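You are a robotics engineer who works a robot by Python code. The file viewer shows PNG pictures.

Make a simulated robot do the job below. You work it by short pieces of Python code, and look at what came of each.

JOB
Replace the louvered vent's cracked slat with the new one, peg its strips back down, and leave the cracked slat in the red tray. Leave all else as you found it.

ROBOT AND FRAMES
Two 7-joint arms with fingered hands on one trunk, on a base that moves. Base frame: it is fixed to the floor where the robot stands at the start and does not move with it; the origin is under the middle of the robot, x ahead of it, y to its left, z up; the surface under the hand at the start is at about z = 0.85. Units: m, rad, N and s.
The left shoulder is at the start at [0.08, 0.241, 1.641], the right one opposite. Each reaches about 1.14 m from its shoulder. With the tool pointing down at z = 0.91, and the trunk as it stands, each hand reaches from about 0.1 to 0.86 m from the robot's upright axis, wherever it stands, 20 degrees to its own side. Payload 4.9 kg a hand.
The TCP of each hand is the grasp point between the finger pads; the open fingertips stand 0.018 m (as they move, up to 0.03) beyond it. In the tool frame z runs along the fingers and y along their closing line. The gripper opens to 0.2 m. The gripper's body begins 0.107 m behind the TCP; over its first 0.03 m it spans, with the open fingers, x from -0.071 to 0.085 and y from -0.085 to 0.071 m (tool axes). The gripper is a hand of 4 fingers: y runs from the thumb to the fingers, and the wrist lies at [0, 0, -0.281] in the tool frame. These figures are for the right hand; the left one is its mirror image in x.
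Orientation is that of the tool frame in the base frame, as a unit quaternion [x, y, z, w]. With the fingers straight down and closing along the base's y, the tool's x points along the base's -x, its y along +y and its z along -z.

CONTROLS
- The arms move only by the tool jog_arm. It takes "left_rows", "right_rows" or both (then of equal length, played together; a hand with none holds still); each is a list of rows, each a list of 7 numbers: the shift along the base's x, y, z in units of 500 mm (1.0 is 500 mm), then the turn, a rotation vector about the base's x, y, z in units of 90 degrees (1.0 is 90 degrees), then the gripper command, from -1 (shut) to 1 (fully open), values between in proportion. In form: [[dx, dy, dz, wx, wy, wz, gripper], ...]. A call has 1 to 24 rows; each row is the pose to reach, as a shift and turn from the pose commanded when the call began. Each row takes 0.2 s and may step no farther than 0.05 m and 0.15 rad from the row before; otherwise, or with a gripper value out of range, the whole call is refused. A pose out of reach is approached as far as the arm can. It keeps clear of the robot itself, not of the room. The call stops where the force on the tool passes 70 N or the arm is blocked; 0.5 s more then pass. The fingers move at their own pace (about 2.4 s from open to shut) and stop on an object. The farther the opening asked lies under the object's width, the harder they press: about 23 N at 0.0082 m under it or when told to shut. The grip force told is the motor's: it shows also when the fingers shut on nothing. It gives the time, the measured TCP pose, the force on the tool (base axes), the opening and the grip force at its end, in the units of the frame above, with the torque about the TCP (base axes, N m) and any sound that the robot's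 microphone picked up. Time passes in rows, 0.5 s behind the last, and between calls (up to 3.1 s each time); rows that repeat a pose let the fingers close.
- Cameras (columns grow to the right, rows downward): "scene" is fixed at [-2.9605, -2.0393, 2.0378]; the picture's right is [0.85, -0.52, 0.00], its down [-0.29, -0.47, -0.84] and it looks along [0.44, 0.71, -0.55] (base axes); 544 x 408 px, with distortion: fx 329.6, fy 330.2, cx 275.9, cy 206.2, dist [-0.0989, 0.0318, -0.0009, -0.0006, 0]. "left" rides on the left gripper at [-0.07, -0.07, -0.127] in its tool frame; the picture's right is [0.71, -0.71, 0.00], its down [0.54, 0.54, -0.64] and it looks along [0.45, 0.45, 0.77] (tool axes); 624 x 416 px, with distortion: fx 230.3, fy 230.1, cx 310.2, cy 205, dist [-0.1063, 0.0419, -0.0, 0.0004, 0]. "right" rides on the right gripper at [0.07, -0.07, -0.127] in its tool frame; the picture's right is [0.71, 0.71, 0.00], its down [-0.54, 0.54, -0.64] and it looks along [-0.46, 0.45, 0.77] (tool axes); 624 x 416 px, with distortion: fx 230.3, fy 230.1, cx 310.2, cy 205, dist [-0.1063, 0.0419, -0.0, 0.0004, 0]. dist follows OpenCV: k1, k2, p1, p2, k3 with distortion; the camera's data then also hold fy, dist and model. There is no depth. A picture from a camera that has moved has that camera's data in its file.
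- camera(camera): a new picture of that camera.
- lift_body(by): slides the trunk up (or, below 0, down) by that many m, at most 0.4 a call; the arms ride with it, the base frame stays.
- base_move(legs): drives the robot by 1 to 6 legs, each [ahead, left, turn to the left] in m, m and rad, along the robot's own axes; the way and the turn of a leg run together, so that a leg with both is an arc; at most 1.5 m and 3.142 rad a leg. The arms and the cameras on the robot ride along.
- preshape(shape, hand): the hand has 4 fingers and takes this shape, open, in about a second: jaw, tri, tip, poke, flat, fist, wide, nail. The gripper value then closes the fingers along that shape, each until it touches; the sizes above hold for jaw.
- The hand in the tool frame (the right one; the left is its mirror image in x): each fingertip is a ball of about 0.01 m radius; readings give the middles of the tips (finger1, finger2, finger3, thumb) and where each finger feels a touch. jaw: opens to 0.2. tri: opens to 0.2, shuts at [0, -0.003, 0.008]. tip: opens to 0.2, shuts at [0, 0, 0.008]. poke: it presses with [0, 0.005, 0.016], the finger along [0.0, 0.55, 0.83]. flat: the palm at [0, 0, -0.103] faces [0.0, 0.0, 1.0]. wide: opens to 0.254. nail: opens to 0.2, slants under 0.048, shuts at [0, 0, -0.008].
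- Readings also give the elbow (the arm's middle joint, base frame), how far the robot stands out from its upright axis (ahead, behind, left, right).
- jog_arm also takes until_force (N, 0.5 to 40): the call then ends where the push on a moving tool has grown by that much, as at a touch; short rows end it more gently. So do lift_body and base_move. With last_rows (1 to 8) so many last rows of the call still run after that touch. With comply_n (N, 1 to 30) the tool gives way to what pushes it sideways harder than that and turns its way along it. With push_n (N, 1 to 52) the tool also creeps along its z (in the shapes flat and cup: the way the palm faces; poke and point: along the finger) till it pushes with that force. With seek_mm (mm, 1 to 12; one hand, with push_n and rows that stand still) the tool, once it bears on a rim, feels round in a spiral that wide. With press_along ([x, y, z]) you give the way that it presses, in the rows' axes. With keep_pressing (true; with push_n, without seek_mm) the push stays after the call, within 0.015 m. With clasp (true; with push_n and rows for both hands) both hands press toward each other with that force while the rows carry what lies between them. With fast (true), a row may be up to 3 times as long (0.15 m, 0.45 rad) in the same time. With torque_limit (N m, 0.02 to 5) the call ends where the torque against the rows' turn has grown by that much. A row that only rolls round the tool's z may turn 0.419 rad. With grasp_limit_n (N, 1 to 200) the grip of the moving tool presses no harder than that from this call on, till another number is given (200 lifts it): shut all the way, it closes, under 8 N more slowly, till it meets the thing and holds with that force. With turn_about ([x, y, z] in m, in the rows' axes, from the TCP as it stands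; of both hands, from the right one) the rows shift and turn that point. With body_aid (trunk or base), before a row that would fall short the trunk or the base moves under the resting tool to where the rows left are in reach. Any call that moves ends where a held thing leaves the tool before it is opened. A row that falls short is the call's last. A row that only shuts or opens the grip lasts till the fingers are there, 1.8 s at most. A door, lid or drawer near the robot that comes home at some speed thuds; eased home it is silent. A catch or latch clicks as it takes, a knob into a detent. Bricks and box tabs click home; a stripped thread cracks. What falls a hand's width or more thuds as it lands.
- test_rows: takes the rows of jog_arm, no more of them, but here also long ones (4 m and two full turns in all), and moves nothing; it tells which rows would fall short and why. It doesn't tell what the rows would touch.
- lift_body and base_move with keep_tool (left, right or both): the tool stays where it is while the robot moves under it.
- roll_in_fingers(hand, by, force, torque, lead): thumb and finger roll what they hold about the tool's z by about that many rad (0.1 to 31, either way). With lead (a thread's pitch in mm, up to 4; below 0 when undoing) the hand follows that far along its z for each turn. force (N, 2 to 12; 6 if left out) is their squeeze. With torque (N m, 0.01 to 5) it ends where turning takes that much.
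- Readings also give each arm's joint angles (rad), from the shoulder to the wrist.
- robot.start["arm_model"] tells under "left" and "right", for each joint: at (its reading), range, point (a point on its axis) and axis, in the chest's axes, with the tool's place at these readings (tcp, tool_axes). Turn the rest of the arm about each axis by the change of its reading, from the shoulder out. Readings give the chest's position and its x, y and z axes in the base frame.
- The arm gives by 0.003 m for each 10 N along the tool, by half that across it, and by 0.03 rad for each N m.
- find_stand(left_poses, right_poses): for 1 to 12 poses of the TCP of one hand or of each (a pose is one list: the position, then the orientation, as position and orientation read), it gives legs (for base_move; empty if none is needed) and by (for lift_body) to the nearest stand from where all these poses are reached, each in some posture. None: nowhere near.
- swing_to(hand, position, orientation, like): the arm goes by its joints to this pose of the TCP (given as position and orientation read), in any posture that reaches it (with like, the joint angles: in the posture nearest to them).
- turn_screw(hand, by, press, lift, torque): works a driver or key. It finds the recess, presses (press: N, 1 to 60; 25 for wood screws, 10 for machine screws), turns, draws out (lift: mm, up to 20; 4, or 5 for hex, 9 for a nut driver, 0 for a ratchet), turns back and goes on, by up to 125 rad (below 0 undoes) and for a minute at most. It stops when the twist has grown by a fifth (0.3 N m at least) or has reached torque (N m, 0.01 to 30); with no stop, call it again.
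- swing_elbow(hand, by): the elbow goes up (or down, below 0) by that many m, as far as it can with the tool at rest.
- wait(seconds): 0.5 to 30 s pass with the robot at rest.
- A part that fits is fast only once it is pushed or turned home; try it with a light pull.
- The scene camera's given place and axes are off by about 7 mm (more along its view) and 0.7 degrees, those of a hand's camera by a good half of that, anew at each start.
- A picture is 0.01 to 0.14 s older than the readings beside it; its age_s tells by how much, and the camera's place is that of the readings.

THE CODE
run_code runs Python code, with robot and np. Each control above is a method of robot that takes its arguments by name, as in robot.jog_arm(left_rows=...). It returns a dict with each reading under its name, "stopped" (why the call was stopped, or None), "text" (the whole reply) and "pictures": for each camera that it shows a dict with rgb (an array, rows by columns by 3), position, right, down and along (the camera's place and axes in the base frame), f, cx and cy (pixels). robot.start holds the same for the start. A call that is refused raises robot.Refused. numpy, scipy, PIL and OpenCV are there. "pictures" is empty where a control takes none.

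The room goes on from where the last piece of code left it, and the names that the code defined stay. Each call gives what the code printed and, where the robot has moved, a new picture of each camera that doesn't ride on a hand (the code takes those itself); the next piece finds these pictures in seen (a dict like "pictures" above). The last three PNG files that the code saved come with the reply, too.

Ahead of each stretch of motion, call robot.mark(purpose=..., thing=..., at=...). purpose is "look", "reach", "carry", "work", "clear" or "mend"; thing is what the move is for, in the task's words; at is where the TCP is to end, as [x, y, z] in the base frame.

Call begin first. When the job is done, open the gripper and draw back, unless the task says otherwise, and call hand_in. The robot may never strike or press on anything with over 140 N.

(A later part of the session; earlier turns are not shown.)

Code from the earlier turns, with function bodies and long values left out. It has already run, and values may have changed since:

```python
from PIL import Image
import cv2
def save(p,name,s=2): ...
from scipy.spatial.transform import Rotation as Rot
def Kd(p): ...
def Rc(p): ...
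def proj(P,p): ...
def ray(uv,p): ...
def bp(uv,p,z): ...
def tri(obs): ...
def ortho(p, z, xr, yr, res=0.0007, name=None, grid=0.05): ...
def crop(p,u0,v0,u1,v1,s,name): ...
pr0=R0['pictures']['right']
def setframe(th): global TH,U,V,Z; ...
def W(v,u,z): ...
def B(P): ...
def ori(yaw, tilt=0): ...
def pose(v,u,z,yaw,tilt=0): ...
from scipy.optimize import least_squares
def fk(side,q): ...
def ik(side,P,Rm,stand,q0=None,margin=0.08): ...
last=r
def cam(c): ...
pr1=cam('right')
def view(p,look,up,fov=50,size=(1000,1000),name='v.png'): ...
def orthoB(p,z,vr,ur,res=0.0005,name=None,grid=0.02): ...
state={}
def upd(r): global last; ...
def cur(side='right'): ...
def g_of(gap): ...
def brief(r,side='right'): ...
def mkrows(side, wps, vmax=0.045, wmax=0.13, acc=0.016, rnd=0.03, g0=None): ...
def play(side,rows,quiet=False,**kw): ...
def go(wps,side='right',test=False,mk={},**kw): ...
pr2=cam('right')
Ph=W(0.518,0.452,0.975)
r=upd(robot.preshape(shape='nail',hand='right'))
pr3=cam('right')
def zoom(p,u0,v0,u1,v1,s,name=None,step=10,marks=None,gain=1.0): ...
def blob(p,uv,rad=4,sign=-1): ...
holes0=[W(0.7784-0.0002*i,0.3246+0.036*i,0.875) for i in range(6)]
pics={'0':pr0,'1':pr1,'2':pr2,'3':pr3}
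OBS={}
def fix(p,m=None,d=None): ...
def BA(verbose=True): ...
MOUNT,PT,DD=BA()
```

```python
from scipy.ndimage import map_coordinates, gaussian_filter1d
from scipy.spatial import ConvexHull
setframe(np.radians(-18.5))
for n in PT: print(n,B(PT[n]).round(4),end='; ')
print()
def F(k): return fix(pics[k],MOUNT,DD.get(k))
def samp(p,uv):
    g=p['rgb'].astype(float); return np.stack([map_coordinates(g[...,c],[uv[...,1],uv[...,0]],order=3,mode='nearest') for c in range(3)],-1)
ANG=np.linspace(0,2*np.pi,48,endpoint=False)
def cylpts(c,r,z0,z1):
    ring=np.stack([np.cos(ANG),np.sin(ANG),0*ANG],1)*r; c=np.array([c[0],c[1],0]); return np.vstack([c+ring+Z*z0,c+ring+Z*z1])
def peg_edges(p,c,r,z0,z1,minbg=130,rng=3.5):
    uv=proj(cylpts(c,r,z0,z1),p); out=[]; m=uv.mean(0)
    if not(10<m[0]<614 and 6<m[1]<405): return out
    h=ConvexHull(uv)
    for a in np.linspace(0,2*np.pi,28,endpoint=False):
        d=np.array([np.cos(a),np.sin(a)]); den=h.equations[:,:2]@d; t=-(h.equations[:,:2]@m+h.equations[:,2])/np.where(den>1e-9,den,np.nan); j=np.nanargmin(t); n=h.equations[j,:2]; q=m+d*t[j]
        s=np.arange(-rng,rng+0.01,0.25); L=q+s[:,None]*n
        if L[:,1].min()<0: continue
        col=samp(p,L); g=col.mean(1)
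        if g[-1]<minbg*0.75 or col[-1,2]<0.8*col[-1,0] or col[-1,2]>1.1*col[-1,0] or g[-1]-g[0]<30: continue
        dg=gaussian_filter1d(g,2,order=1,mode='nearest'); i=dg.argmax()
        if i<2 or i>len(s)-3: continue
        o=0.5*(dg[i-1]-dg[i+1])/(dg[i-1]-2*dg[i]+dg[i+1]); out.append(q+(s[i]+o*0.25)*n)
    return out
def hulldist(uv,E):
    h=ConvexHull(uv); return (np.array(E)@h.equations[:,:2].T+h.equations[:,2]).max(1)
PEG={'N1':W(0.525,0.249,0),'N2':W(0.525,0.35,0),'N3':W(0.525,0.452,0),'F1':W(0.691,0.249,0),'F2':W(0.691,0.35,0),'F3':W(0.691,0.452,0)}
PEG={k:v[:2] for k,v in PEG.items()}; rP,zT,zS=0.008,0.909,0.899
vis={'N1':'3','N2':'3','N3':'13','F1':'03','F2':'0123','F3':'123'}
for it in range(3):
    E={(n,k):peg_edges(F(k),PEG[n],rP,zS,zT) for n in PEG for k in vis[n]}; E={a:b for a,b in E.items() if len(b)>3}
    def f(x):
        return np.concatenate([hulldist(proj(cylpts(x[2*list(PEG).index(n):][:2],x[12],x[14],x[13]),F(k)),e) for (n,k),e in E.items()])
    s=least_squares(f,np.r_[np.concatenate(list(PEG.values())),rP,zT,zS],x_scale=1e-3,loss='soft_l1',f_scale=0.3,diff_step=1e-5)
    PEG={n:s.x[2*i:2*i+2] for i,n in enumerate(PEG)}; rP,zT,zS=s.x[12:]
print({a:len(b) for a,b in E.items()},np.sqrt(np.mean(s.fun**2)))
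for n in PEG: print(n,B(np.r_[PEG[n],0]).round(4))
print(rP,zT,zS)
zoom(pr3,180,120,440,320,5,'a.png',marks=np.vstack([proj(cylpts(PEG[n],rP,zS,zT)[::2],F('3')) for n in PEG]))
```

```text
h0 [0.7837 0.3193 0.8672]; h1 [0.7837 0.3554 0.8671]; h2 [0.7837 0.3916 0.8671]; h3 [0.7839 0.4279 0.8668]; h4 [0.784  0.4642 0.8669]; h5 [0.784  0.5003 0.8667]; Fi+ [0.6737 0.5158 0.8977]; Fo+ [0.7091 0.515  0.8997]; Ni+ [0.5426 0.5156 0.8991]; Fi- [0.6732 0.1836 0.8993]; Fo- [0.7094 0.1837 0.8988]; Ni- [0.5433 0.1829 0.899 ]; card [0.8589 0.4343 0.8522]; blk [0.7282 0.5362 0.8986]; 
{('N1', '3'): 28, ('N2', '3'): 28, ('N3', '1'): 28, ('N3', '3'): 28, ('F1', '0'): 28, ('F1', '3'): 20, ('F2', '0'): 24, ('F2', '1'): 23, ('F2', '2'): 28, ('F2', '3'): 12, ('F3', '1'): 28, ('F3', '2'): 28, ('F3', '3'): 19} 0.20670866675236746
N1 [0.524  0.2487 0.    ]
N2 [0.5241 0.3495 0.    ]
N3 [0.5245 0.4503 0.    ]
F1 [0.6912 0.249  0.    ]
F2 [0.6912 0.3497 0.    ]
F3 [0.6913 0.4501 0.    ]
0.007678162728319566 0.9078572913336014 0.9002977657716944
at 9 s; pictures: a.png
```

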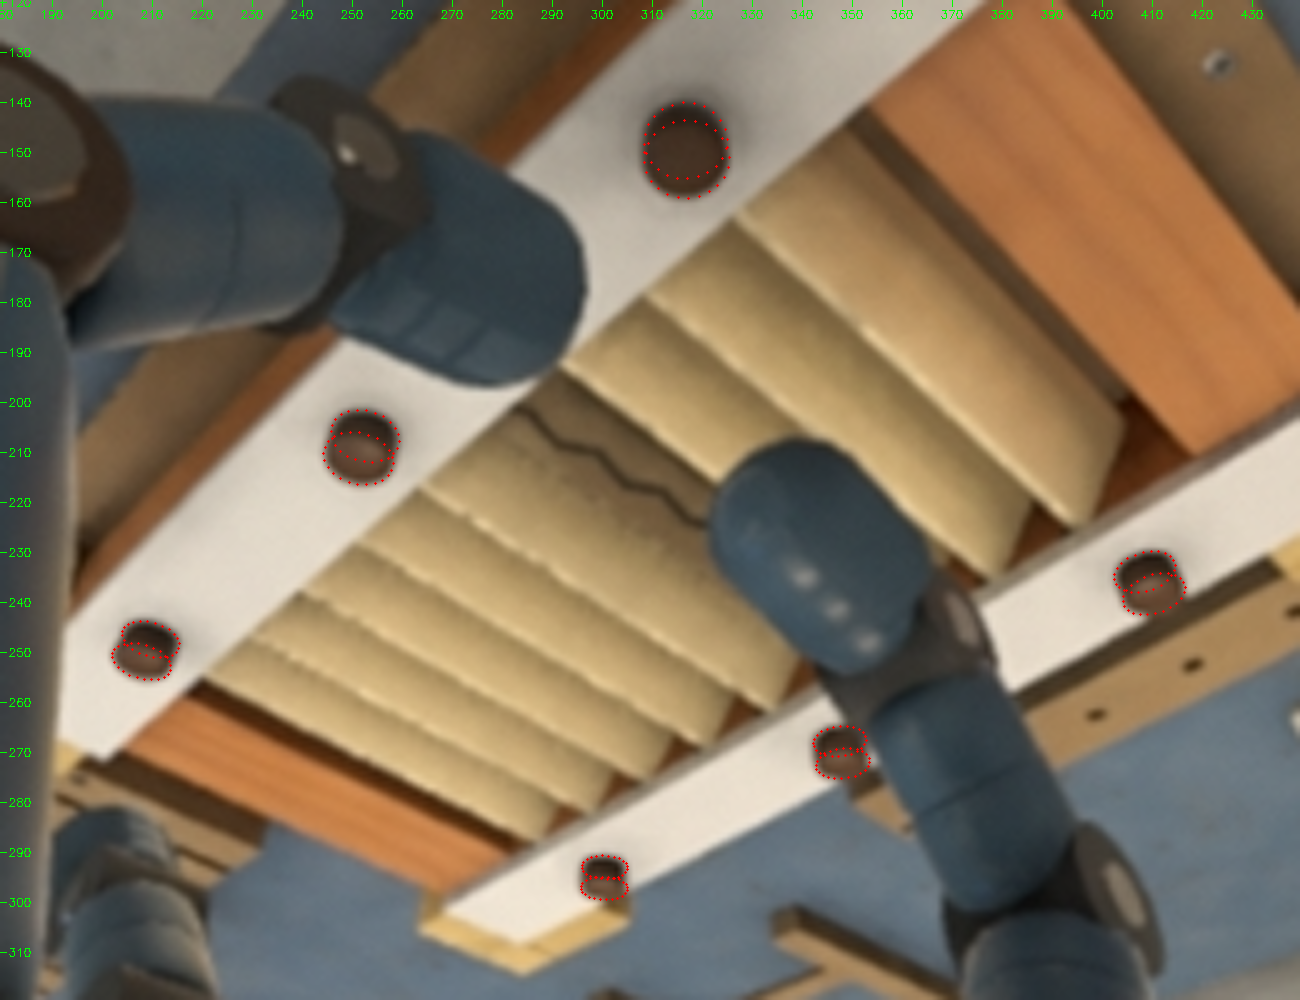

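```python
RP=ori(-90)
def PP(xy,z): return np.array([xy[0],xy[1],z])
go([(PP(PEG['N3'],0.93),RP,g_of(0.025)),(PP(PEG['N3'],0.908),RP,g_of(0.025),0.012)])
pr4=cam('right'); p=fix(pr4); P,R=cur()
tips=P+R.apply(np.array(last['right_fingertips']))
zoom(pr4,230,140,400,280,7,'a.png',marks=np.vstack([proj(cylpts(PEG['N3'],rP,zS,zT)[::2],p),proj(tips[[1,3]],p)]))
```

```text
t 11.0 stop None | B [0.5254 0.4519 0.9091] z-> [-0.001 -0.004 -1.   ] y-> [ 1.     0.002 -0.001] | F [-0.8  0.1  0.1] T [ 0.03  0.01 -0.01] | gap 0.0248 gf 0.1
    right_fingertips: [[0.1458, -0.0002, -0.0131], [0.0004, 0.0223, -0.0085], [-0.1441, 0.0007, -0.0107], [0.0, -0.023, -0.007]]
    right_joint angles: [-0.049, -0.084, -0.342, 1.751, -0.031, -1.667, 0.714]
    right joints allow a turn about the tool's z of: [2.269, -3.665]
at 11 s; pictures: scene, a.png
```

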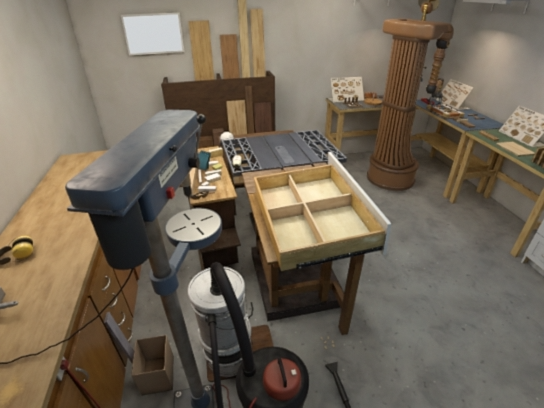

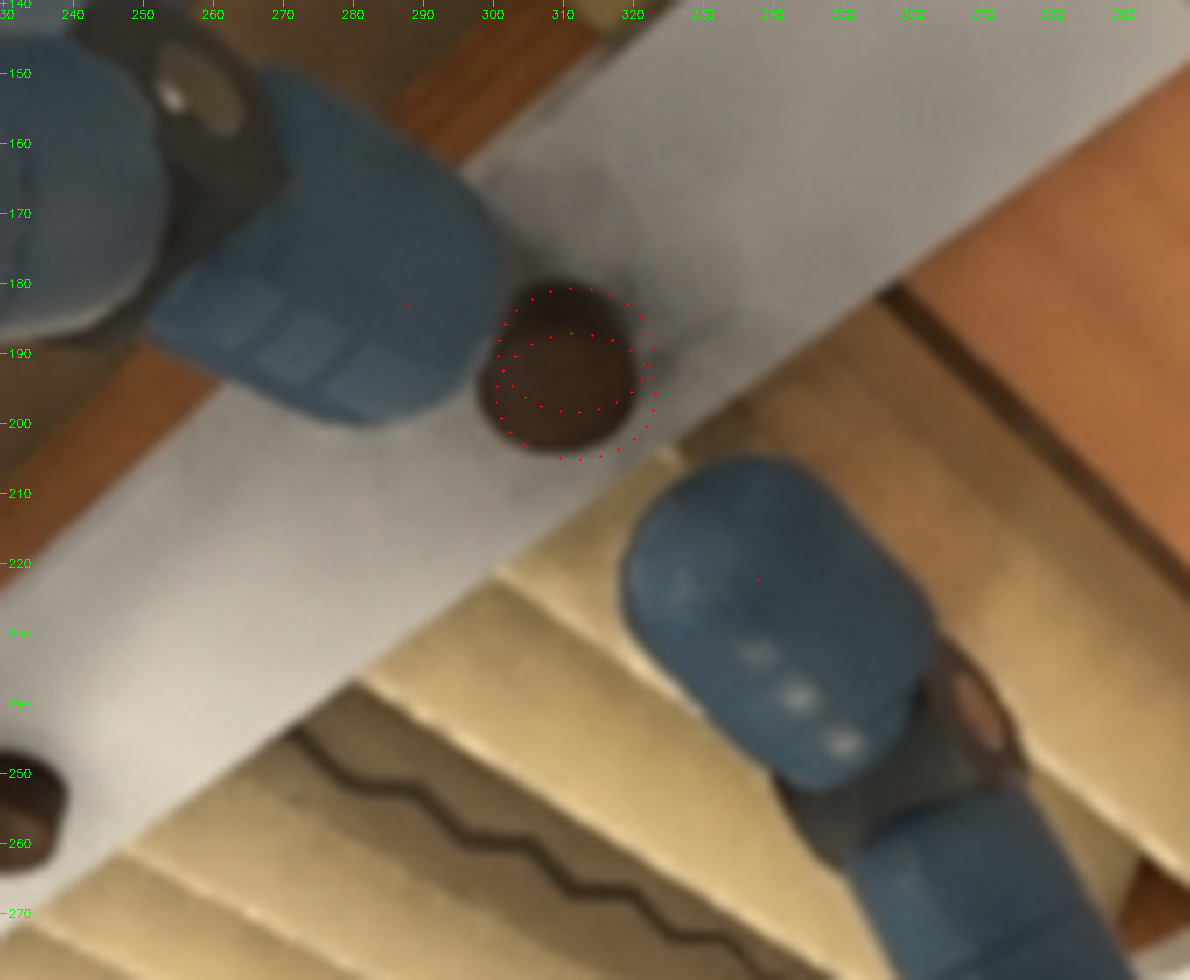

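```python
def rel(p,P,R): return R.inv().apply(p['position']-P).round(4),R.inv().apply(Rc(p)).round(4)
print(rel(pr0,np.array(robot.start['right_position']),Rot.from_quat(robot.start['right_orientation'])))
print(rel(pr1,np.array([0.8418,0.1809,1.012]),Rot.from_quat([-0.001,1,0,-0.001])))
print(rel(pr4,*cur()), last['right_orientation'],last['right_position'])
p5=cam('right'); print(p5['position'],pr4['position'],np.abs(p5['rgb'].astype(int)-pr4['rgb']).mean())
save(pr4,'r.png')
a=pr1['rgb']; M=np.float32([[-1,0,2*310.2],[0,1,0]]); b=cv2.warpAffine(a,M,(624,416),flags=cv2.INTER_CUBIC)
Image.fromarray(np.stack([a.mean(2),b.mean(2),b.mean(2)],-1).astype(np.uint8)).resize((1560,1040),Image.BICUBIC).save('a.png')
```

```text
(array([ 0.0666, -0.0713, -0.1268]), array([[ 7.080e-01,  7.062e-01,  5.000e-04],
       [-5.408e-01,  5.427e-01, -6.426e-01],
       [-4.541e-01,  4.547e-01,  7.662e-01]]))
(array([ 0.0698, -0.0694, -0.1281]), array([[ 0.7071,  0.7071,  0.0016],
       [-0.5401,  0.5415, -0.6442],
       [-0.4564,  0.4546,  0.7648]]))
(array([ 0.0676, -0.0703, -0.1279]), array([[ 0.7043,  0.7099, -0.0053],
       [-0.547 ,  0.5379, -0.6414],
       [-0.4525,  0.4547,  0.7672]])) [0.811, 0.585, -0.002, 0.001] [0.6416, 0.2618, 0.9091]
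[0.5965 0.3486 1.0368] [0.5965 0.3486 1.0368] 10.817522137984879
at 11 s; pictures: r.png, a.png
```

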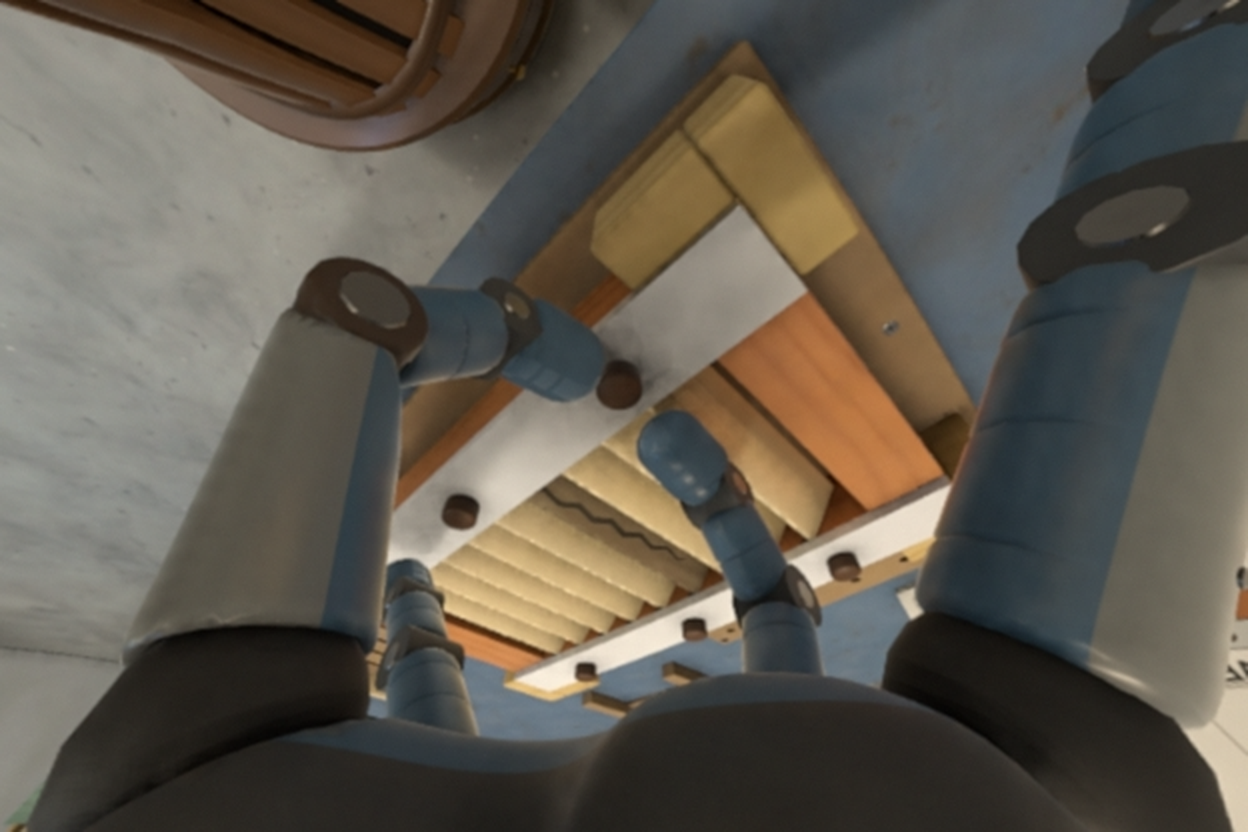

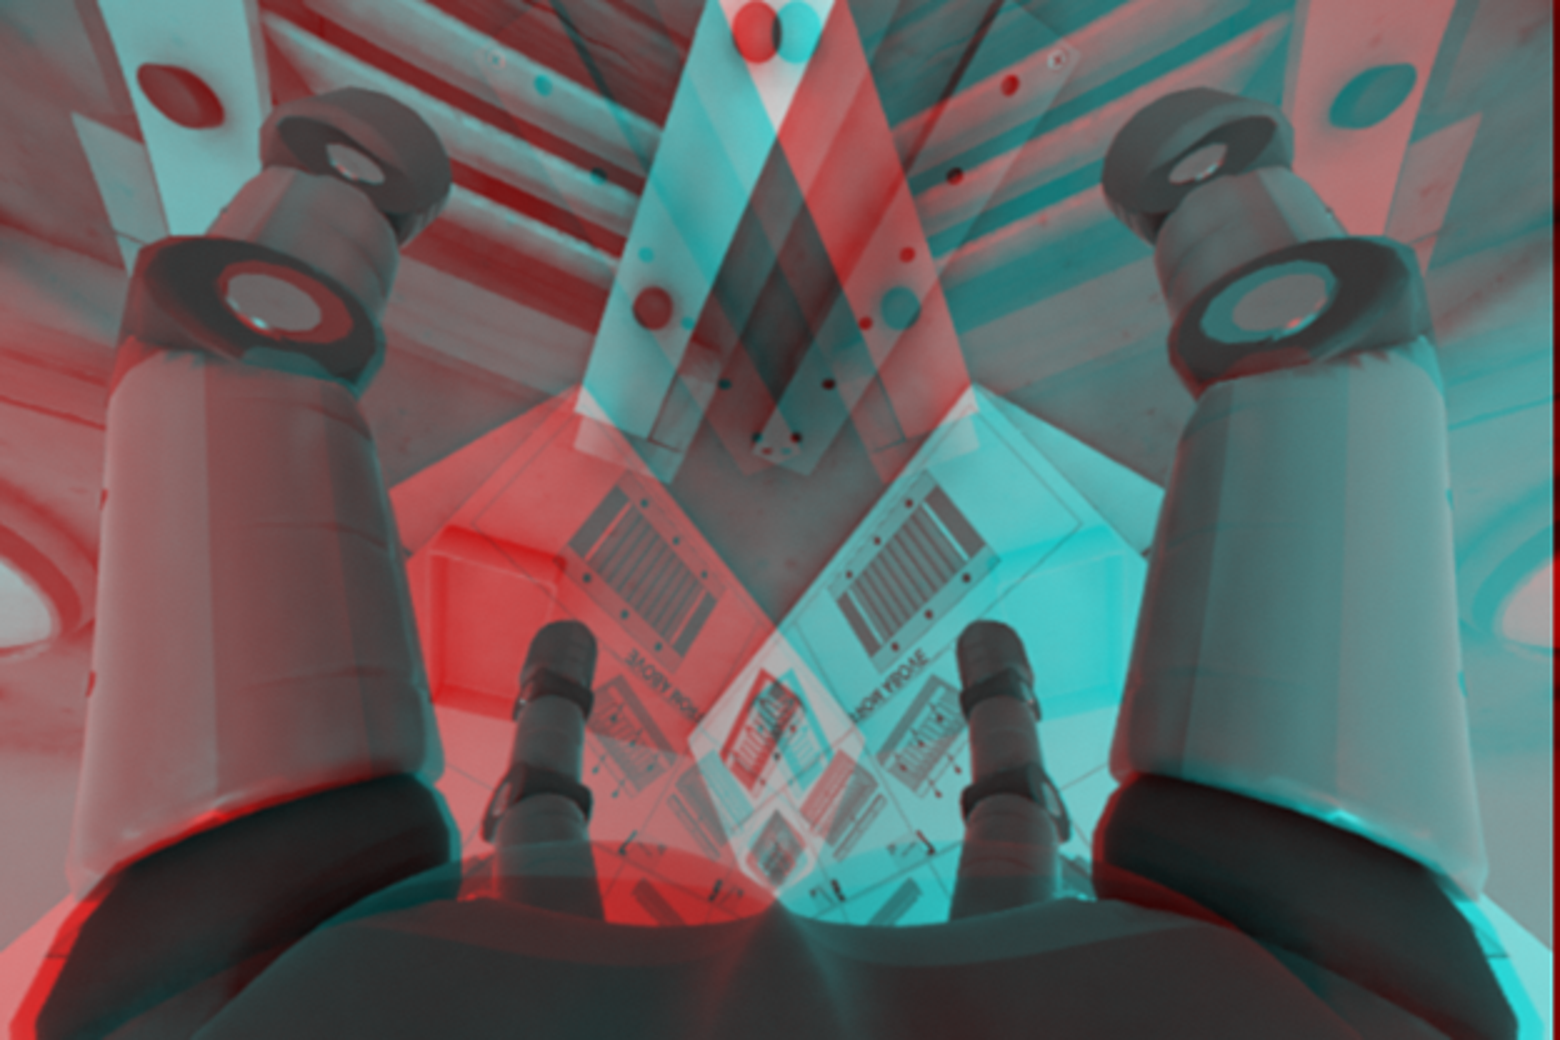

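```python
Rct=np.array([[0.7071,0.7071,0],[-0.5411,0.5411,-0.6437],[-0.4552,0.4552,0.7653]])
def tool_from_cam(p,off=np.array([0.07,-0.07,-0.127])):
    R=Rot.from_matrix(Rc(p).T@Rct); return p['position']-R.apply(off),R
for nm,p in (('0',pr0),('1',pr1),('2',pr2),('3',pr3),('4',pr4)):
    P,R=tool_from_cam(p); print(nm,P.round(4),B(P).round(4),B(R.apply([0,0,1])).round(4),B(R.apply([0,1,0])).round(4))
th_old=np.radians(-19); Vo=np.array([np.cos(th_old),np.sin(th_old),0]);Uo=np.array([-np.sin(th_old),np.cos(th_old),0])
print('reading 2',B(Vo*0.6694+Uo*0.3918+Z*1.0505).round(4),'reading 3',B(Vo*0.5165+Uo*0.4509+Z*0.975).round(4))
pics['4']=pr4
zoom(pr4,290,10,490,290,4,'a.png',marks=proj(np.array(list(PT.values())),fix(pr4)))
zoom(pr4,200,230,400,370,6,'b.png',marks=np.vstack([proj(np.array(list(PT.values())),fix(pr4))]+[proj(cylpts(PEG[n],rP,zS,zT)[::4],fix(pr4)) for n in PEG]))
```

```text
0 [ 0.6725 -0.1472  1.0122] [0.6844 0.0738 1.0122] [-0.0021 -0.0022 -1.    ] [-0.3185  0.9479 -0.0014]
1 [0.8422 0.1814 1.0131] [0.7411 0.4393 1.0131] [-2.e-04 -8.e-04 -1.e+00] [-3.191e-01  9.477e-01 -7.000e-04]
2 [0.7613 0.1525 1.0524] [0.6736 0.3862 1.0524] [ 0.352   0.2878 -0.8907] [0.0323 0.9473 0.3188]
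3 [0.6362 0.2576 0.9756] [0.5216 0.4462 0.9756] [-0.0024  0.0025 -1.    ] [ 0.9999 -0.0105 -0.0025]
4 [0.6407 0.26   0.9098] [0.525  0.4499 0.9098] [ 9.0e-04  1.4e-03 -1.0e+00] [ 1.e+00 -2.e-03  9.e-04]
reading 2 [0.6728 0.3859 1.0505] reading 3 [0.5204 0.4464 0.975 ]
at 11 s; pictures: a.png, b.png
```

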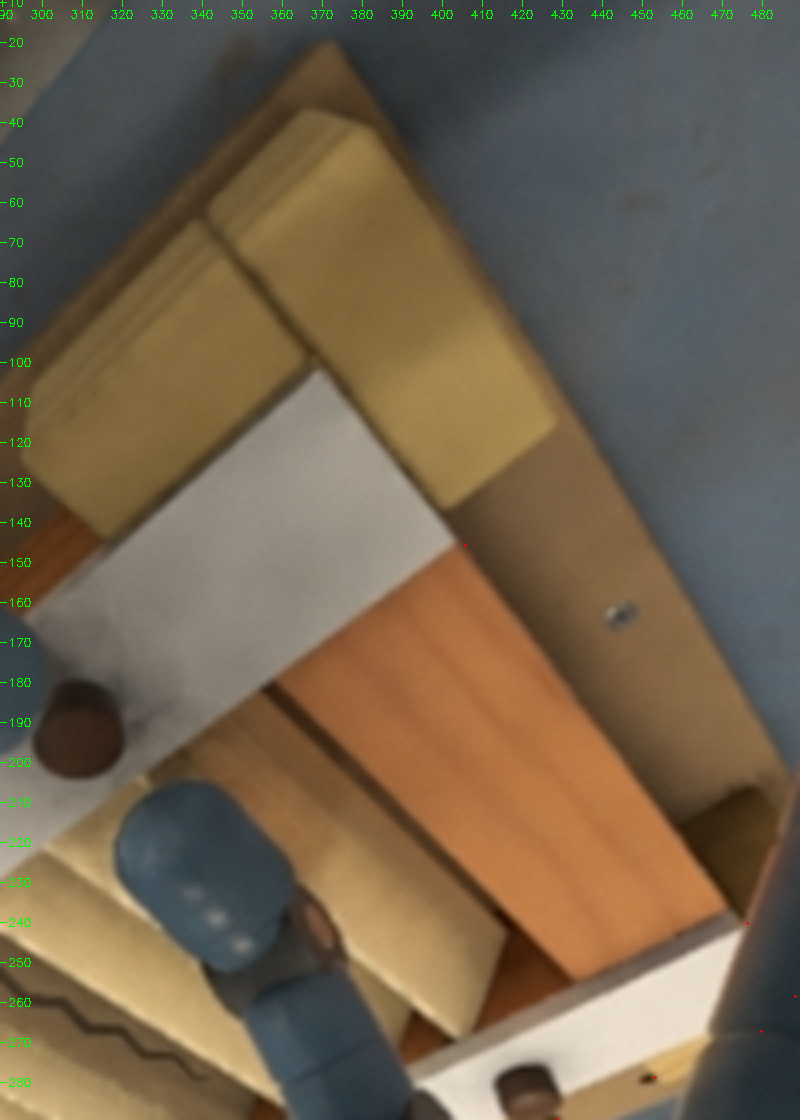

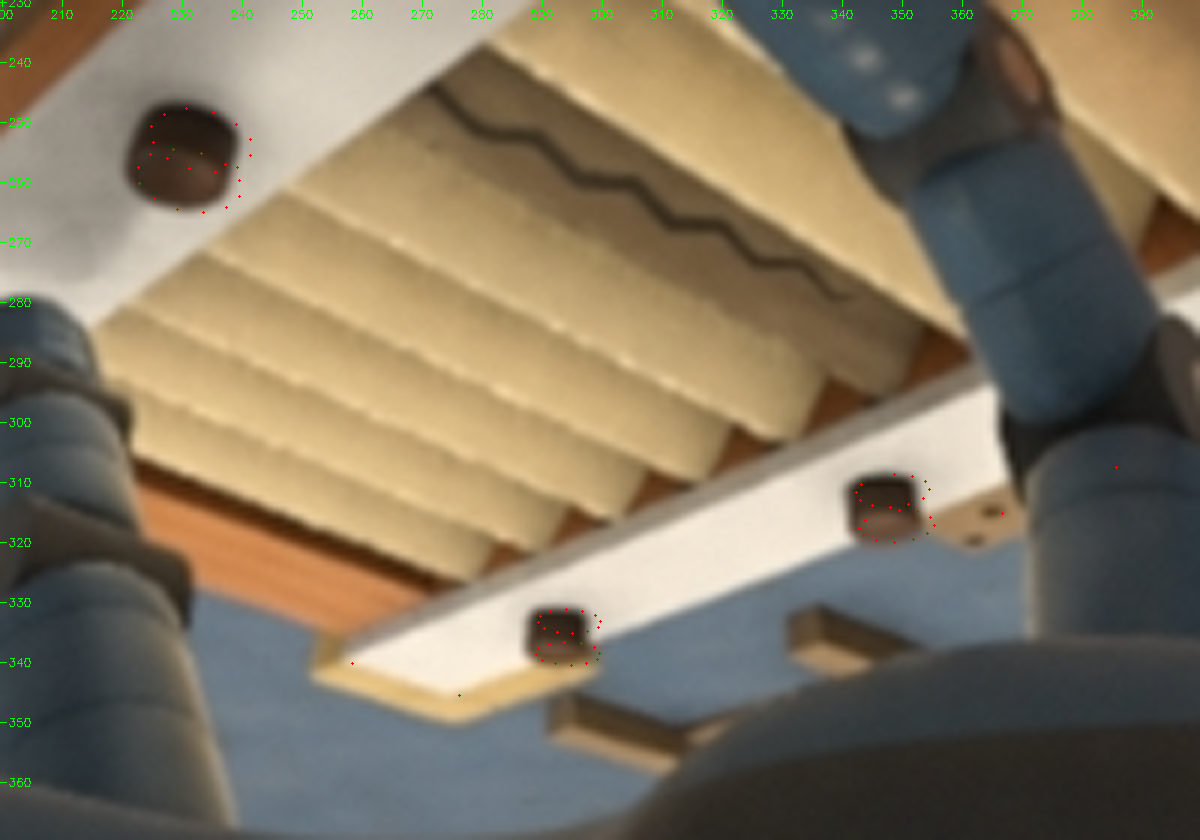

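```python
orthoB(F('3'),0.899,(0.47,0.75),(0.15,0.56),0.00035,'a.png',0.01*2)
orthoB(F('0'),0.899,(0.47,0.75),(0.15,0.56),0.00035,'b.png',0.02)
orthoB(F('1'),0.867,(0.74,0.82),(0.28,0.54),0.00025,'c.png',0.02)
```

```text
at 11 s; pictures: a.png, b.png, c.png
```

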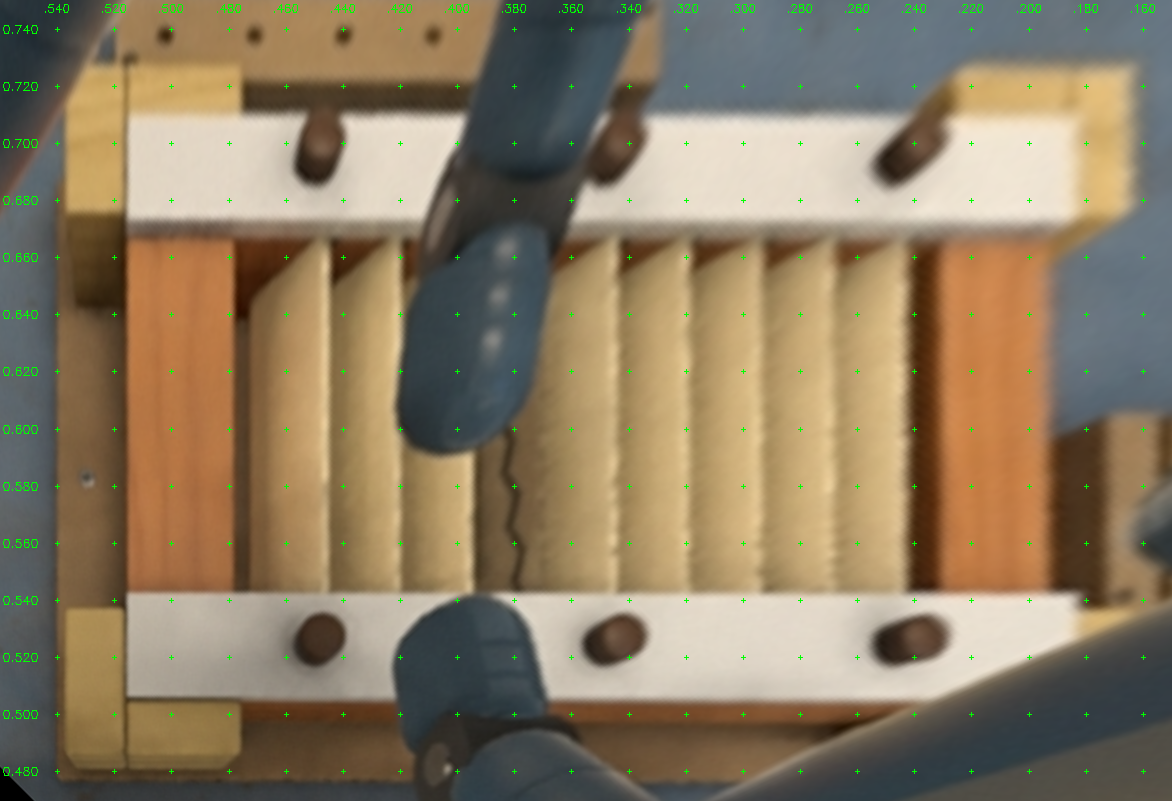

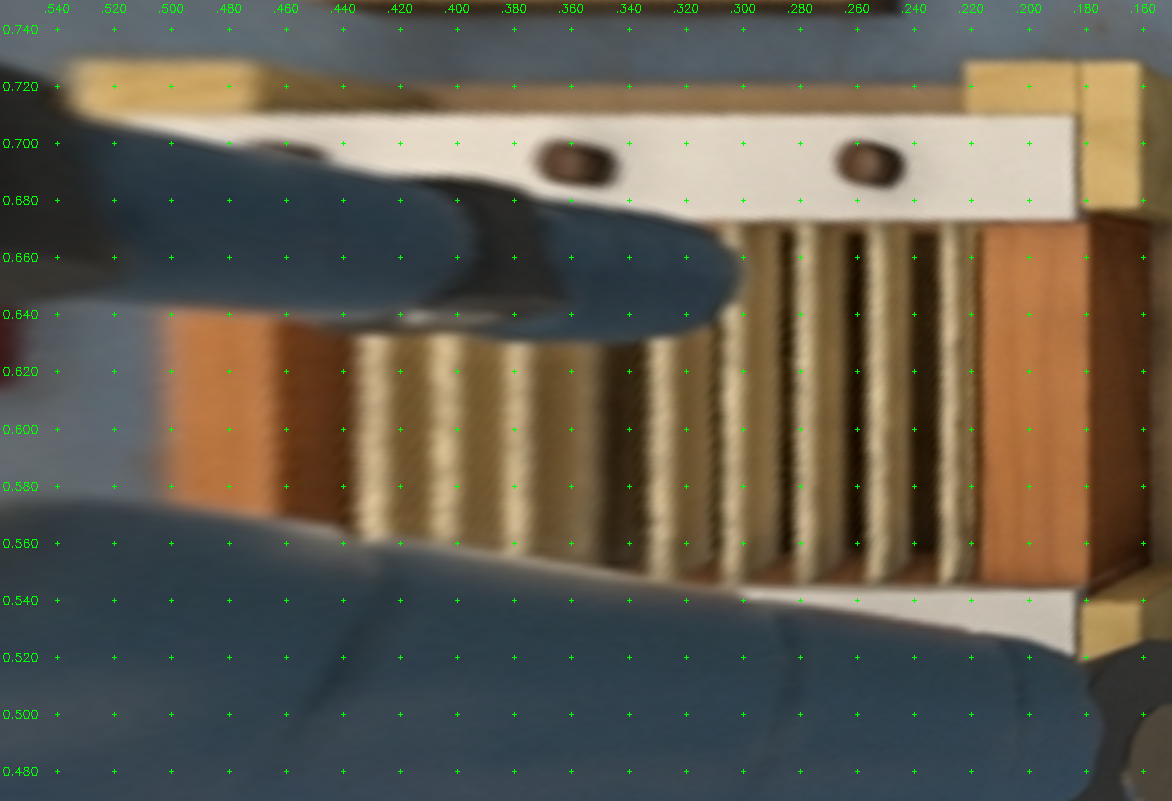

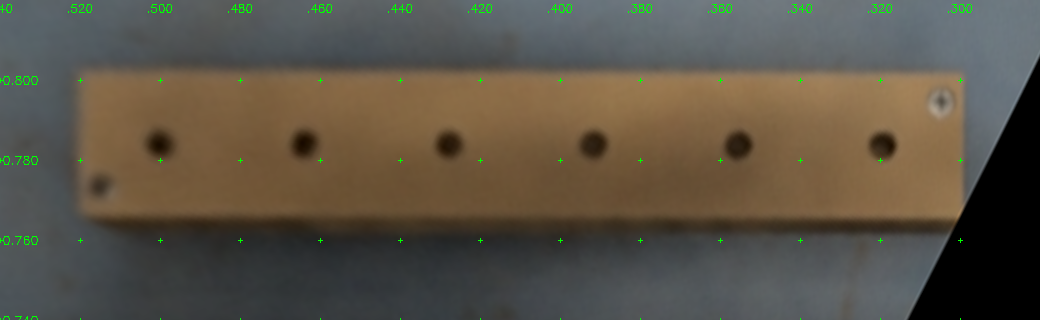

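```python
MP=dict(th=0.,zS=0.899,zF=0.894,zB=0.8986,vNo=0.5055,vNi=0.543,vFi=0.673,vFo=0.710,u0=0.1835,u1=0.5155,uR0o=0.1835,uR0i=0.2215,uR1i=0.4775,uR1o=0.5155,
  ub1=0.5365,ub0=0.1615,vbF=0.7282,vbFi=0.6765,vbNi=0.5378,ub1i=0.476,ub0i=0.2225,zP=0.867,vP0=0.766,vP1=0.802,uP0=0.2995,uP1=0.520,hv=0.7838,hu=0.3193,hd=0.0362,
  pvN=0.5243,pvF=0.6912,pu=0.3496,pd=0.1007,rP=0.0077,zT=0.908)
def MW(m,v,u,z):
    dv=np.asarray(v)-0.608; du=np.asarray(u)-0.35; t=m['th']
    return np.multiply.outer(0.608+dv-t*du,V)+np.multiply.outer(0.35+du+t*dv,U)+np.multiply.outer(np.asarray(z)+0*dv,Z)
# name: (dir, fixed coord, z, from, to, side on which the top face lies(+1/-1), class)
EDG={'Ni':('u','vNi','zS',0.19,0.51,-1,'w'),'No':('u','vNo','zS',0.23,0.47,1,'w'),'Fi':('u','vFi','zS',0.19,0.51,1,'w'),'Fo':('u','vFo','zS',0.23,0.47,-1,'w'),
 'Ne1':('v','u1','zS',0.509,0.54,-1,'w'),'Fe1':('v','u1','zS',0.677,0.706,-1,'w'),'Ne0':('v','u0','zS',0.509,0.54,1,'w'),'Fe0':('v','u0','zS',0.677,0.706,1,'w'),
 'R0o':('v','uR0o','zF',0.555,0.66,1,'o'),'R0i':('v','uR0i','zF',0.555,0.66,-1,'o'),'R1i':('v','uR1i','zF',0.555,0.66,1,'o'),'R1o':('v','uR1o','zF',0.555,0.66,-1,'o'),
 'bF1u':('v','ub1','zB',0.68,0.724,-1,'y'),'bN1u':('v','ub1','zB',0.492,0.534,-1,'y'),'bF0u':('v','ub0','zB',0.68,0.724,1,'y'),'bN0u':('v','ub0','zB',0.492,0.534,1,'y'),
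 'bF1v':('u','vbF','zB',0.48,0.533,-1,'y'),'bF0v':('u','vbF','zB',0.165,0.219,-1,'y'),
 'bF1i':('u','vbFi','zB',0.52,0.533,1,'y'),'bF0i':('u','vbFi','zB',0.165,0.179,1,'y'),'bN1i':('u','vbNi','zB',0.52,0.533,-1,'y'),'bN0i':('u','vbNi','zB',0.165,0.179,-1,'y'),
 'bF1j':('v','ub1i','zB',0.714,0.725,1,'y'),'bF0j':('v','ub0i','zB',0.714,0.725,-1,'y'),
 'P0':('u','vP0','zP',0.305,0.515,1,'b'),'P1':('u','vP1','zP',0.305,0.515,-1,'b'),'Pa':('v','uP0','zP',0.77,0.798,1,'b'),'Pb':('v','uP1','zP',0.77,0.798,-1,'b')}
def epts(m,e,s,off=0.):
    d,c,z=e[:3]; s=np.asarray(s,float)
    return MW(m,m[c]+off+0*s,s,m[z]) if d=='u' else MW(m,s,m[c]+off+0*s,m[z])
def cls_ok(c,k):
    r,g,b=c; r=max(r,1);g=max(g,1)
    if k=='w': return b/r>0.78 and b/r<1.08 and r>95
    if k=='o': return r/g>1.35 and r>90
    if k=='y': return 1.05<r/g<1.35 and b/r<0.66 and r>90
    if k=='b': return 1.12<r/g<1.5 and b/r<0.7 and r>70
    return True
from scipy.ndimage import spline_filter
_SC={}
def samp(p,uv):
    key=id(p['rgb'])
    if key not in _SC: _SC[key]=(p['rgb'],[spline_filter(p['rgb'][...,c].astype(float),mode='nearest') for c in range(3)])
    return np.stack([map_coordinates(g,[uv[...,1],uv[...,0]],order=3,mode='nearest',prefilter=False) for g in _SC[key][1]],-1)
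def find_edge(p,m,e,rng=3.0,step=4,ming=7):
    a,b=e[3:5]; uv=proj(epts(m,e,np.linspace(a,b,20)),p)
    if (uv<-5000).any(): return np.zeros(0),np.zeros((0,2))
    n=int(np.clip(np.linalg.norm(np.diff(uv,axis=0),axis=1).sum()/step,2,40)); S=np.linspace(a,b,n)
    q=proj(epts(m,e,S),p); t=proj(epts(m,e,S+0.001),p)-q; t/=np.linalg.norm(t,axis=1,keepdims=True); nn=np.c_[-t[:,1],t[:,0]]
    ins=proj(epts(m,e,S,0.002*e[5]),p)-q; nn*=-np.sign((nn*ins).sum(1))[:,None]
    s=np.arange(-rng-2,rng+2.01,0.25); So=[];Q=[]
    for i in range(n):
        if not(6<q[i,0]<617 and 6<q[i,1]<410): continue
        L=q[i]+s[:,None,None]*nn[i]+np.array([-1.5,0,1.5])[None,:,None]*t[i]; col=samp(p,L)
        d3=gaussian_filter1d(col,2,axis=0,order=1,mode='nearest')*4; dg=np.linalg.norm(d3.mean(1),axis=1)
        j=8+dg[8:-8].argmax()
        if j<=8 or j>=len(s)-9 or dg[j]<ming*1.7: continue
        if not cls_ok(col[j-8].mean(0),e[6]): continue
        dd=np.linalg.norm(d3,axis=2); w=slice(max(j-6,0),j+7)
        if abs(dd[w,0].argmax()-dd[w,2].argmax())>3: continue
        o=0.5*(dg[j-1]-dg[j+1])/(dg[j-1]-2*dg[j]+dg[j+1]); So.append(S[i]); Q.append(q[i]+(s[j]+o*0.25)*nn[i])
    return np.array(So),np.array(Q).reshape(-1,2)
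def eres(p,m,e,S,Q):
    q=proj(epts(m,e,S),p); t=proj(epts(m,e,S+0.001),p)-q; t/=np.linalg.norm(t,axis=1,keepdims=True)
    return (Q-q)[:,0]*t[:,1]-(Q-q)[:,1]*t[:,0]
PEGS=['N1','N2','N3','F1','F2','F3']
def pegxy(m,n): return MW(m,m['pv'+n[0]],m['pu']+(int(n[1])-2)*m['pd'],0.)[:2]
def holeP(m,i): return MW(m,m['hv'],m['hu']+i*m['hd'],m['zP'])
CFG={}  # per picture: edges, pegs, holes
def gather(p,m,cfg,rng=3.0):
    o={'e':{},'p':{},'h':{}}
    for n in cfg.get('edges',EDG):
        e=EDG[n]; cpos=B(p['position'])
        S,Q=find_edge(p,m,e,rng)
        if len(S)>=2: o['e'][n]=(S,Q)
    for n in cfg.get('pegs',[]):
        E=peg_edges(p,pegxy(m,n),m['rP'],m['zS']+0.001,m['zT'],rng=max(rng,3.5))
        if len(E)>8: o['p'][n]=np.array(E)
    for i in cfg.get('holes',[]):
        uv=proj(holeP(m,i),p); rad=230*0.0035/np.linalg.norm(holeP(m,i)-p['position'])+1.5
        if 10<uv[0]<612 and 10<uv[1]<405: o['h'][i]=blob(p,uv,rad=max(rad,3))
    return o
def ores(p,m,o):
    r=[eres(p,m,EDG[n],S,Q)/0.35 for n,(S,Q) in o['e'].items()]
    r+=[hulldist(proj(cylpts(pegxy(m,n),m['rP'],m['zS']+0.001,m['zT']),p),E)/0.5 for n,E in o['p'].items()]
    r+=[(proj(holeP(m,i),p)-c)/0.15 for i,c in o['h'].items()]
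    return np.concatenate(r) if r else np.zeros(0)
SD=np.r_[[0.0008]*3,[0.003]*3]
def pnp(raw,cfg,d0=None,rngs=(5,3,2),m=None):
    m=m or MP; d=np.zeros(6) if d0 is None else d0
    for rng in rngs:
        o=gather(fix(raw,MOUNT,d),m,cfg,rng)
        s=least_squares(lambda x:np.r_[ores(fix(raw,MOUNT,x),m,o),x/SD/1.5],d,x_scale=1e-3,loss='soft_l1' if rng>4 else 'cauchy',f_scale=1.5,method='trf'); d=s.x
    return d,o,s
CFG={'0':dict(pegs=['F1','F2'],holes=range(6)),'1':dict(pegs=['N3','F2','F3'],holes=range(6)),'2':dict(pegs=['F2','F3'],holes=range(6)),'3':dict(pegs=PEGS,holes=range(2,6)),'4':dict(pegs=PEGS,holes=[])}
for k in pics:
    CFG[k]['edges']=list(EDG)
    DD[k],o,s=pnp(pics[k],CFG[k]); print(k,(DD[k]*1000).round(1),len(s.fun),np.median(np.abs(s.fun)).round(2),{n:(len(v[0]),eres(F(k),MP,EDG[n],*v).mean().round(1)) for n,v in o['e'].items()})
```

```text
0 [-0.  -0.9 -0.2 -3.  -3.   1.2] 228 0.47 {'Ni': (9, np.float64(-0.0)), 'Fi': (11, np.float64(0.0)), 'Fo': (19, np.float64(0.0)), 'Ne0': (4, np.float64(0.9)), 'Fe0': (5, np.float64(0.4)), 'R0o': (21, np.float64(-0.0)), 'R0i': (20, np.float64(-0.2)), 'R1i': (8, np.float64(-0.3)), 'R1o': (7, np.float64(0.0)), 'bF0u': (8, np.float64(-0.1)), 'bN0u': (2, np.float64(0.3)), 'bF0v': (7, np.float64(-0.1)), 'bF0i': (2, np.float64(-0.3)), 'bN0i': (2, np.float64(-0.8)), 'bF0j': (2, np.float64(0.0)), 'P0': (13, np.float64(0.3)), 'P1': (14, np.float64(0.0)), 'Pa': (2, np.float64(-0.4)), 'Pb': (2, np.float64(0.1))}
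1 [ 0.9 -0.6  0.5 -2.4 -3.2 -2.1] 288 0.61 {'Fi': (20, np.float64(-0.1)), 'Fo': (22, np.float64(0.3)), 'Fe1': (6, np.float64(0.1)), 'R1i': (18, np.float64(-0.4)), 'R1o': (17, np.float64(-0.4)), 'bF1u': (8, np.float64(0.2)), 'bF1v': (9, np.float64(-1.0)), 'bF1i': (2, np.float64(-1.1)), 'bF1j': (2, np.float64(-0.6)), 'P0': (39, np.float64(0.3)), 'P1': (40, np.float64(-0.2)), 'Pa': (5, np.float64(-0.0)), 'Pb': (3, np.float64(0.5))}
2 [-0.1  0.4  0.8  0.7 -0.3  0.8] 309 0.52 {'Fi': (24, np.float64(-0.1)), 'Fo': (32, np.float64(0.1)), 'Ne1': (14, np.float64(0.3)), 'Fe1': (5, np.float64(0.1)), 'R1i': (31, np.float64(-0.5)), 'R1o': (15, np.float64(-0.4)), 'bF1u': (7, np.float64(0.0)), 'bN1u': (21, np.float64(0.1)), 'bF1v': (7, np.float64(-0.1)), 'bF1j': (2, np.float64(-0.7)), 'P0': (38, np.float64(0.2)), 'P1': (34, np.float64(-0.2)), 'Pa': (3, np.float64(-0.2)), 'Pb': (2, np.float64(0.4))}
3 [ 0.5  0.4 -0.9  3.8  0.1 -0.4] 437 0.47 {'Ni': (37, np.float64(0.1)), 'No': (30, np.float64(0.1)), 'Fi': (32, np.float64(-0.1)), 'Fo': (21, np.float64(-0.2)), 'Ne1': (9, np.float64(-0.1)), 'Fe1': (4, np.float64(-0.3)), 'Ne0': (2, np.float64(-0.5)), 'Fe0': (2, np.float64(-0.3)), 'R0o': (14, np.float64(0.2)), 'R0i': (15, np.float64(0.7)), 'R1i': (20, np.float64(-0.0)), 'R1o': (21, np.float64(-0.1)), 'bF1u': (4, np.float64(0.4)), 'bN1u': (13, np.float64(0.9)), 'bF0u': (4, np.float64(0.2)), 'bF1v': (10, np.float64(0.3)), 'bF0v': (5, np.float64(-0.1)), 'bF1i': (3, np.float64(0.3)), 'bN1i': (4, np.float64(0.3)), 'bF1j': (2, np.float64(-0.3)), 'P0': (15, np.float64(0.3)), 'P1': (20, np.float64(-0.1))}
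4 [ 2.8  0.2 -0.5  3.5 -3.7 -1.7] 330 0.51 {'Ni': (27, np.float64(-0.1)), 'No': (18, np.float64(1.0)), 'Fi': (34, np.float64(-0.0)), 'Fo': (21, np.float64(-0.0)), 'Ne1': (11, np.float64(-0.1)), 'Fe0': (2, np.float64(-0.3)), 'R0o': (5, np.float64(0.2)), 'R0i': (11, np.float64(0.9)), 'R1i': (22, np.float64(0.0)), 'R1o': (23, np.float64(-0.1)), 'bN1u': (15, np.float64(0.9)), 'bF0u': (5, np.float64(0.2)), 'bF0v': (5, np.float64(0.1)), 'bN1i': (5, np.float64(0.3)), 'P0': (15, np.float64(-1.7)), 'P1': (13, np.float64(0.2))}
at 11 s; pictures: none, as the robot has not moved
```

```python
u_,s_,vt_=np.linalg.svd(Rct); Rct=u_@vt_; OFF=np.array([0.07,-0.07,-0.127])
def camT(raw,P,R,m=None):
    m=MOUNT if m is None else m; q=dict(raw); Rm=R.as_matrix()
    q['position']=P+Rm@(OFF+m[:3]@Rct); q['right'],q['down'],q['along']=Rot.from_rotvec(m[3:]).as_matrix()@Rct@Rm.T; return q
def fromB(z,y):
    z=W(*z); y=W(*y); z/=np.linalg.norm(z); y-=z*(y@z); y/=np.linalg.norm(y); return Rot.from_matrix(np.stack([np.cross(y,z),y,z],1))
RD={'0':(np.array(robot.start['right_position']),Rot.from_quat(robot.start['right_orientation'])),'1':(np.array([0.8418,0.1809,1.012]),Rot.from_quat([-0.001,1,0,-0.001])),
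    '2':(W(0.6728,0.3859,1.0505),None),'3':(W(0.5204,0.4464,0.975),fromB((0,0,-1),(1,-0.0097,0))),'4':cur()}
def prior(k):
    P,R=tool_from_cam(pics[k]); P2,R2=RD[k]
    return (P+P2)/2,(R if R2 is None else Rot.from_rotvec((R2*R.inv()).as_rotvec()/2)*R)
PR={k:prior(k) for k in pics}; DD={k:np.zeros(6) for k in pics}
def TP(k,d=None):
    d=DD[k] if d is None else d; return PR[k][0]+d[:3],Rot.from_rotvec(d[3:])*PR[k][1]
def F(k,d=None,m=None): return camT(pics[k],*TP(k,d),m)
SD=np.r_[[0.0008]*3,[0.0022]*3]
def pnp(k,rngs=(5,3,2),verbose=True):
    d=DD.get(k,np.zeros(6))
    for rng in rngs:
        o=gather(F(k,d),MP,CFG[k],rng)
        s=least_squares(lambda x:np.r_[ores(F(k,x),MP,o)*0.6,x/SD/1.3],d,x_scale=1e-3,loss='soft_l1' if rng>4 else 'cauchy',f_scale=1.0); d=s.x
    DD[k]=d; OB[k]=o; P,R=TP(k)
    if verbose:
        sd=np.sqrt(np.diag(np.linalg.inv(s.jac.T@s.jac)))
        print('pic',k,'TCP',B(P).round(4),'z->',B(R.apply([0,0,1])).round(4),'y->',B(R.apply([0,1,0])).round(4),'d',(d*1000).round(1),'n',len(s.fun),'med',np.median(np.abs(s.fun)).round(2),'sd',(sd[:3]*1000).round(2))
    return P,R
OB={}
EXTRA=[]
def symres(mt):
    c=camT(pr1,np.zeros(3),Rot.identity(),mt); a=proj(np.array([[0.11,0,0.008],[0,-0.11,0.008],[0,0.11,0.008],[-0.11,0,0.008]]),c)
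    return np.r_[(a[0,0]+a[1,0])/2-310.3,(a[2,0]+a[3,0])/2-310.4,a[0,1]-a[1,1]]/np.array([0.4,0.3,0.8])
def globalBA(keys=None,fixed=(),verbose=True):
    global MOUNT
    keys=keys or list(pics); names=[n for n in MP if n not in fixed]; x0=np.r_[MOUNT,[MP[n] for n in names],np.concatenate([DD[k] for k in keys])]; nm=len(names)
    def parts(x): m=dict(MP); m.update(zip(names,x[6:6+nm])); return x[:6],m,x[6+nm:].reshape(-1,6)
    def f(x):
        mt,m,D=parts(x); r=[]
        for j,k in enumerate(keys):
            e=ores(F(k,D[j],mt),m,OB[k])*0.6; r.append(np.sign(e)*np.sqrt(np.log1p(e*e))); r.append(D[j]/SD)
        r+=[mt[:3]/np.array([0.002,0.002,0.005]),mt[3:]/0.004,symres(mt),(x[6:6+nm]-x0[6:6+nm])/0.004]+[np.atleast_1d(g(m,D,keys)) for g in EXTRA]
        return np.concatenate(r)
    from scipy.sparse import lil_matrix
    n=len(f(x0)); Sp=lil_matrix((n,len(x0)),dtype=int); Sp[:,:6+nm]=1; i=0
    for j,k in enumerate(keys):
        l=len(ores(F(k),MP,OB[k]))+6; Sp[i:i+l,6+nm+6*j:12+nm+6*j]=1; i+=l
    from scipy.optimize._numdiff import approx_derivative,group_columns
    grp=group_columns(Sp); x=x0.copy()
    for it in range(5):
        r0=f(x); J=approx_derivative(f,x,method='2-point',abs_step=1e-6,f0=r0,sparsity=(Sp.tocsr(),grp)).toarray(); H=J.T@J; dx=-np.linalg.solve(H,J.T@r0); x=x+dx
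        if np.abs(dx).max()<2e-5: break
    mt,m,D=parts(x); MOUNT=mt; MP.update(m)
    for j,k in enumerate(keys): DD[k]=D[j]
    sd=np.sqrt(np.diag(np.linalg.inv(H)))
    if verbose:
        print('mount',(mt*1000).round(1),'sd',(sd[:6]*1000).round(1)); print({n:round(float(v),4) for n,v in MP.items()}); print((D*1000).round(1))
MOUNT=np.array([0,-0.001,0.005,0,0,0])
for rep in range(2):
    for k in pics: pnp(k,verbose=False)
    globalBA(verbose=rep==1)
for k in pics: pnp(k,rngs=(2,))
```

```text
mount [-0.2 -0.5  6.3 -1.9 -0.9 -1.1] sd [0.3 0.9 1.  1.1 1.3 1.2]
{'th': -0.0029, 'zS': 0.9003, 'zF': 0.8941, 'zB': 0.8988, 'vNo': 0.5043, 'vNi': 0.5421, 'vFi': 0.6717, 'vFo': 0.7082, 'u0': 0.1857, 'u1': 0.5157, 'uR0o': 0.1855, 'uR0i': 0.2237, 'uR1i': 0.4778, 'uR1o': 0.5158, 'ub1': 0.5375, 'ub0': 0.1637, 'vbF': 0.7276, 'vbFi': 0.6761, 'vbNi': 0.5373, 'ub1i': 0.476, 'ub0i': 0.2251, 'zP': 0.8682, 'vP0': 0.7639, 'vP1': 0.8004, 'uP0': 0.3007, 'uP1': 0.521, 'hv': 0.7821, 'hu': 0.3206, 'hd': 0.0361, 'pvN': 0.5238, 'pvF': 0.6899, 'pu': 0.3508, 'pd': 0.1, 'rP': 0.0076, 'zT': 0.9093}
[[ 0.1 -0.2  0.  -0.7  0.7 -0.2]
 [-0.4  0.1  0.2  0.5  0.2  1.2]
 [ 0.3 -0.1  0.2  0.7 -0.8 -1.3]
 [-0.4  0.4 -0.4  0.2 -0.2 -0.3]
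 [ 0.6 -0.3 -0.1  0.5  0.1  0.6]]
pic 0 TCP [0.6828 0.0738 1.0125] z-> [-0.0025 -0.0025 -1.    ] y-> [-0.3177  0.9482 -0.0015] d [ 0.1 -0.2  0.1 -0.9  0.8 -0.2] n 238 med 0.17 sd [0.31 0.3  0.48]
pic 1 TCP [0.7406 0.4389 1.0128] z-> [-1.4e-03 -3.0e-04 -1.0e+00] y-> [-3.203e-01  9.473e-01  2.000e-04] d [-0.4  0.   0.2  0.5  0.2  1.2] n 287 med 0.13 sd [0.18 0.24 0.15]
pic 2 TCP [0.6735 0.3861 1.0517] z-> [ 0.3529  0.2881 -0.8902] y-> [0.0335 0.9469 0.3197] d [ 0.3 -0.1  0.2  0.7 -0.8 -1.4] n 308 med 0.08 sd [0.23 0.29 0.23]
pic 3 TCP [0.5205 0.4465 0.9749] z-> [-0.001   0.0015 -1.    ] y-> [ 0.9999 -0.0104 -0.0011] d [-0.4  0.4 -0.4  0.2 -0.2 -0.3] n 432 med 0.17 sd [0.11 0.1  0.22]
pic 4 TCP [0.5258 0.4508 0.9094] z-> [-1.0e-04 -1.1e-03 -1.0e+00] y-> [ 1.e+00  6.e-04 -1.e-04] d [ 0.6 -0.3 -0.1  0.5  0.   0.6] n 315 med 0.17 sd [0.13 0.07 0.19]
at 11 s; pictures: none, as the robot has not moved
```

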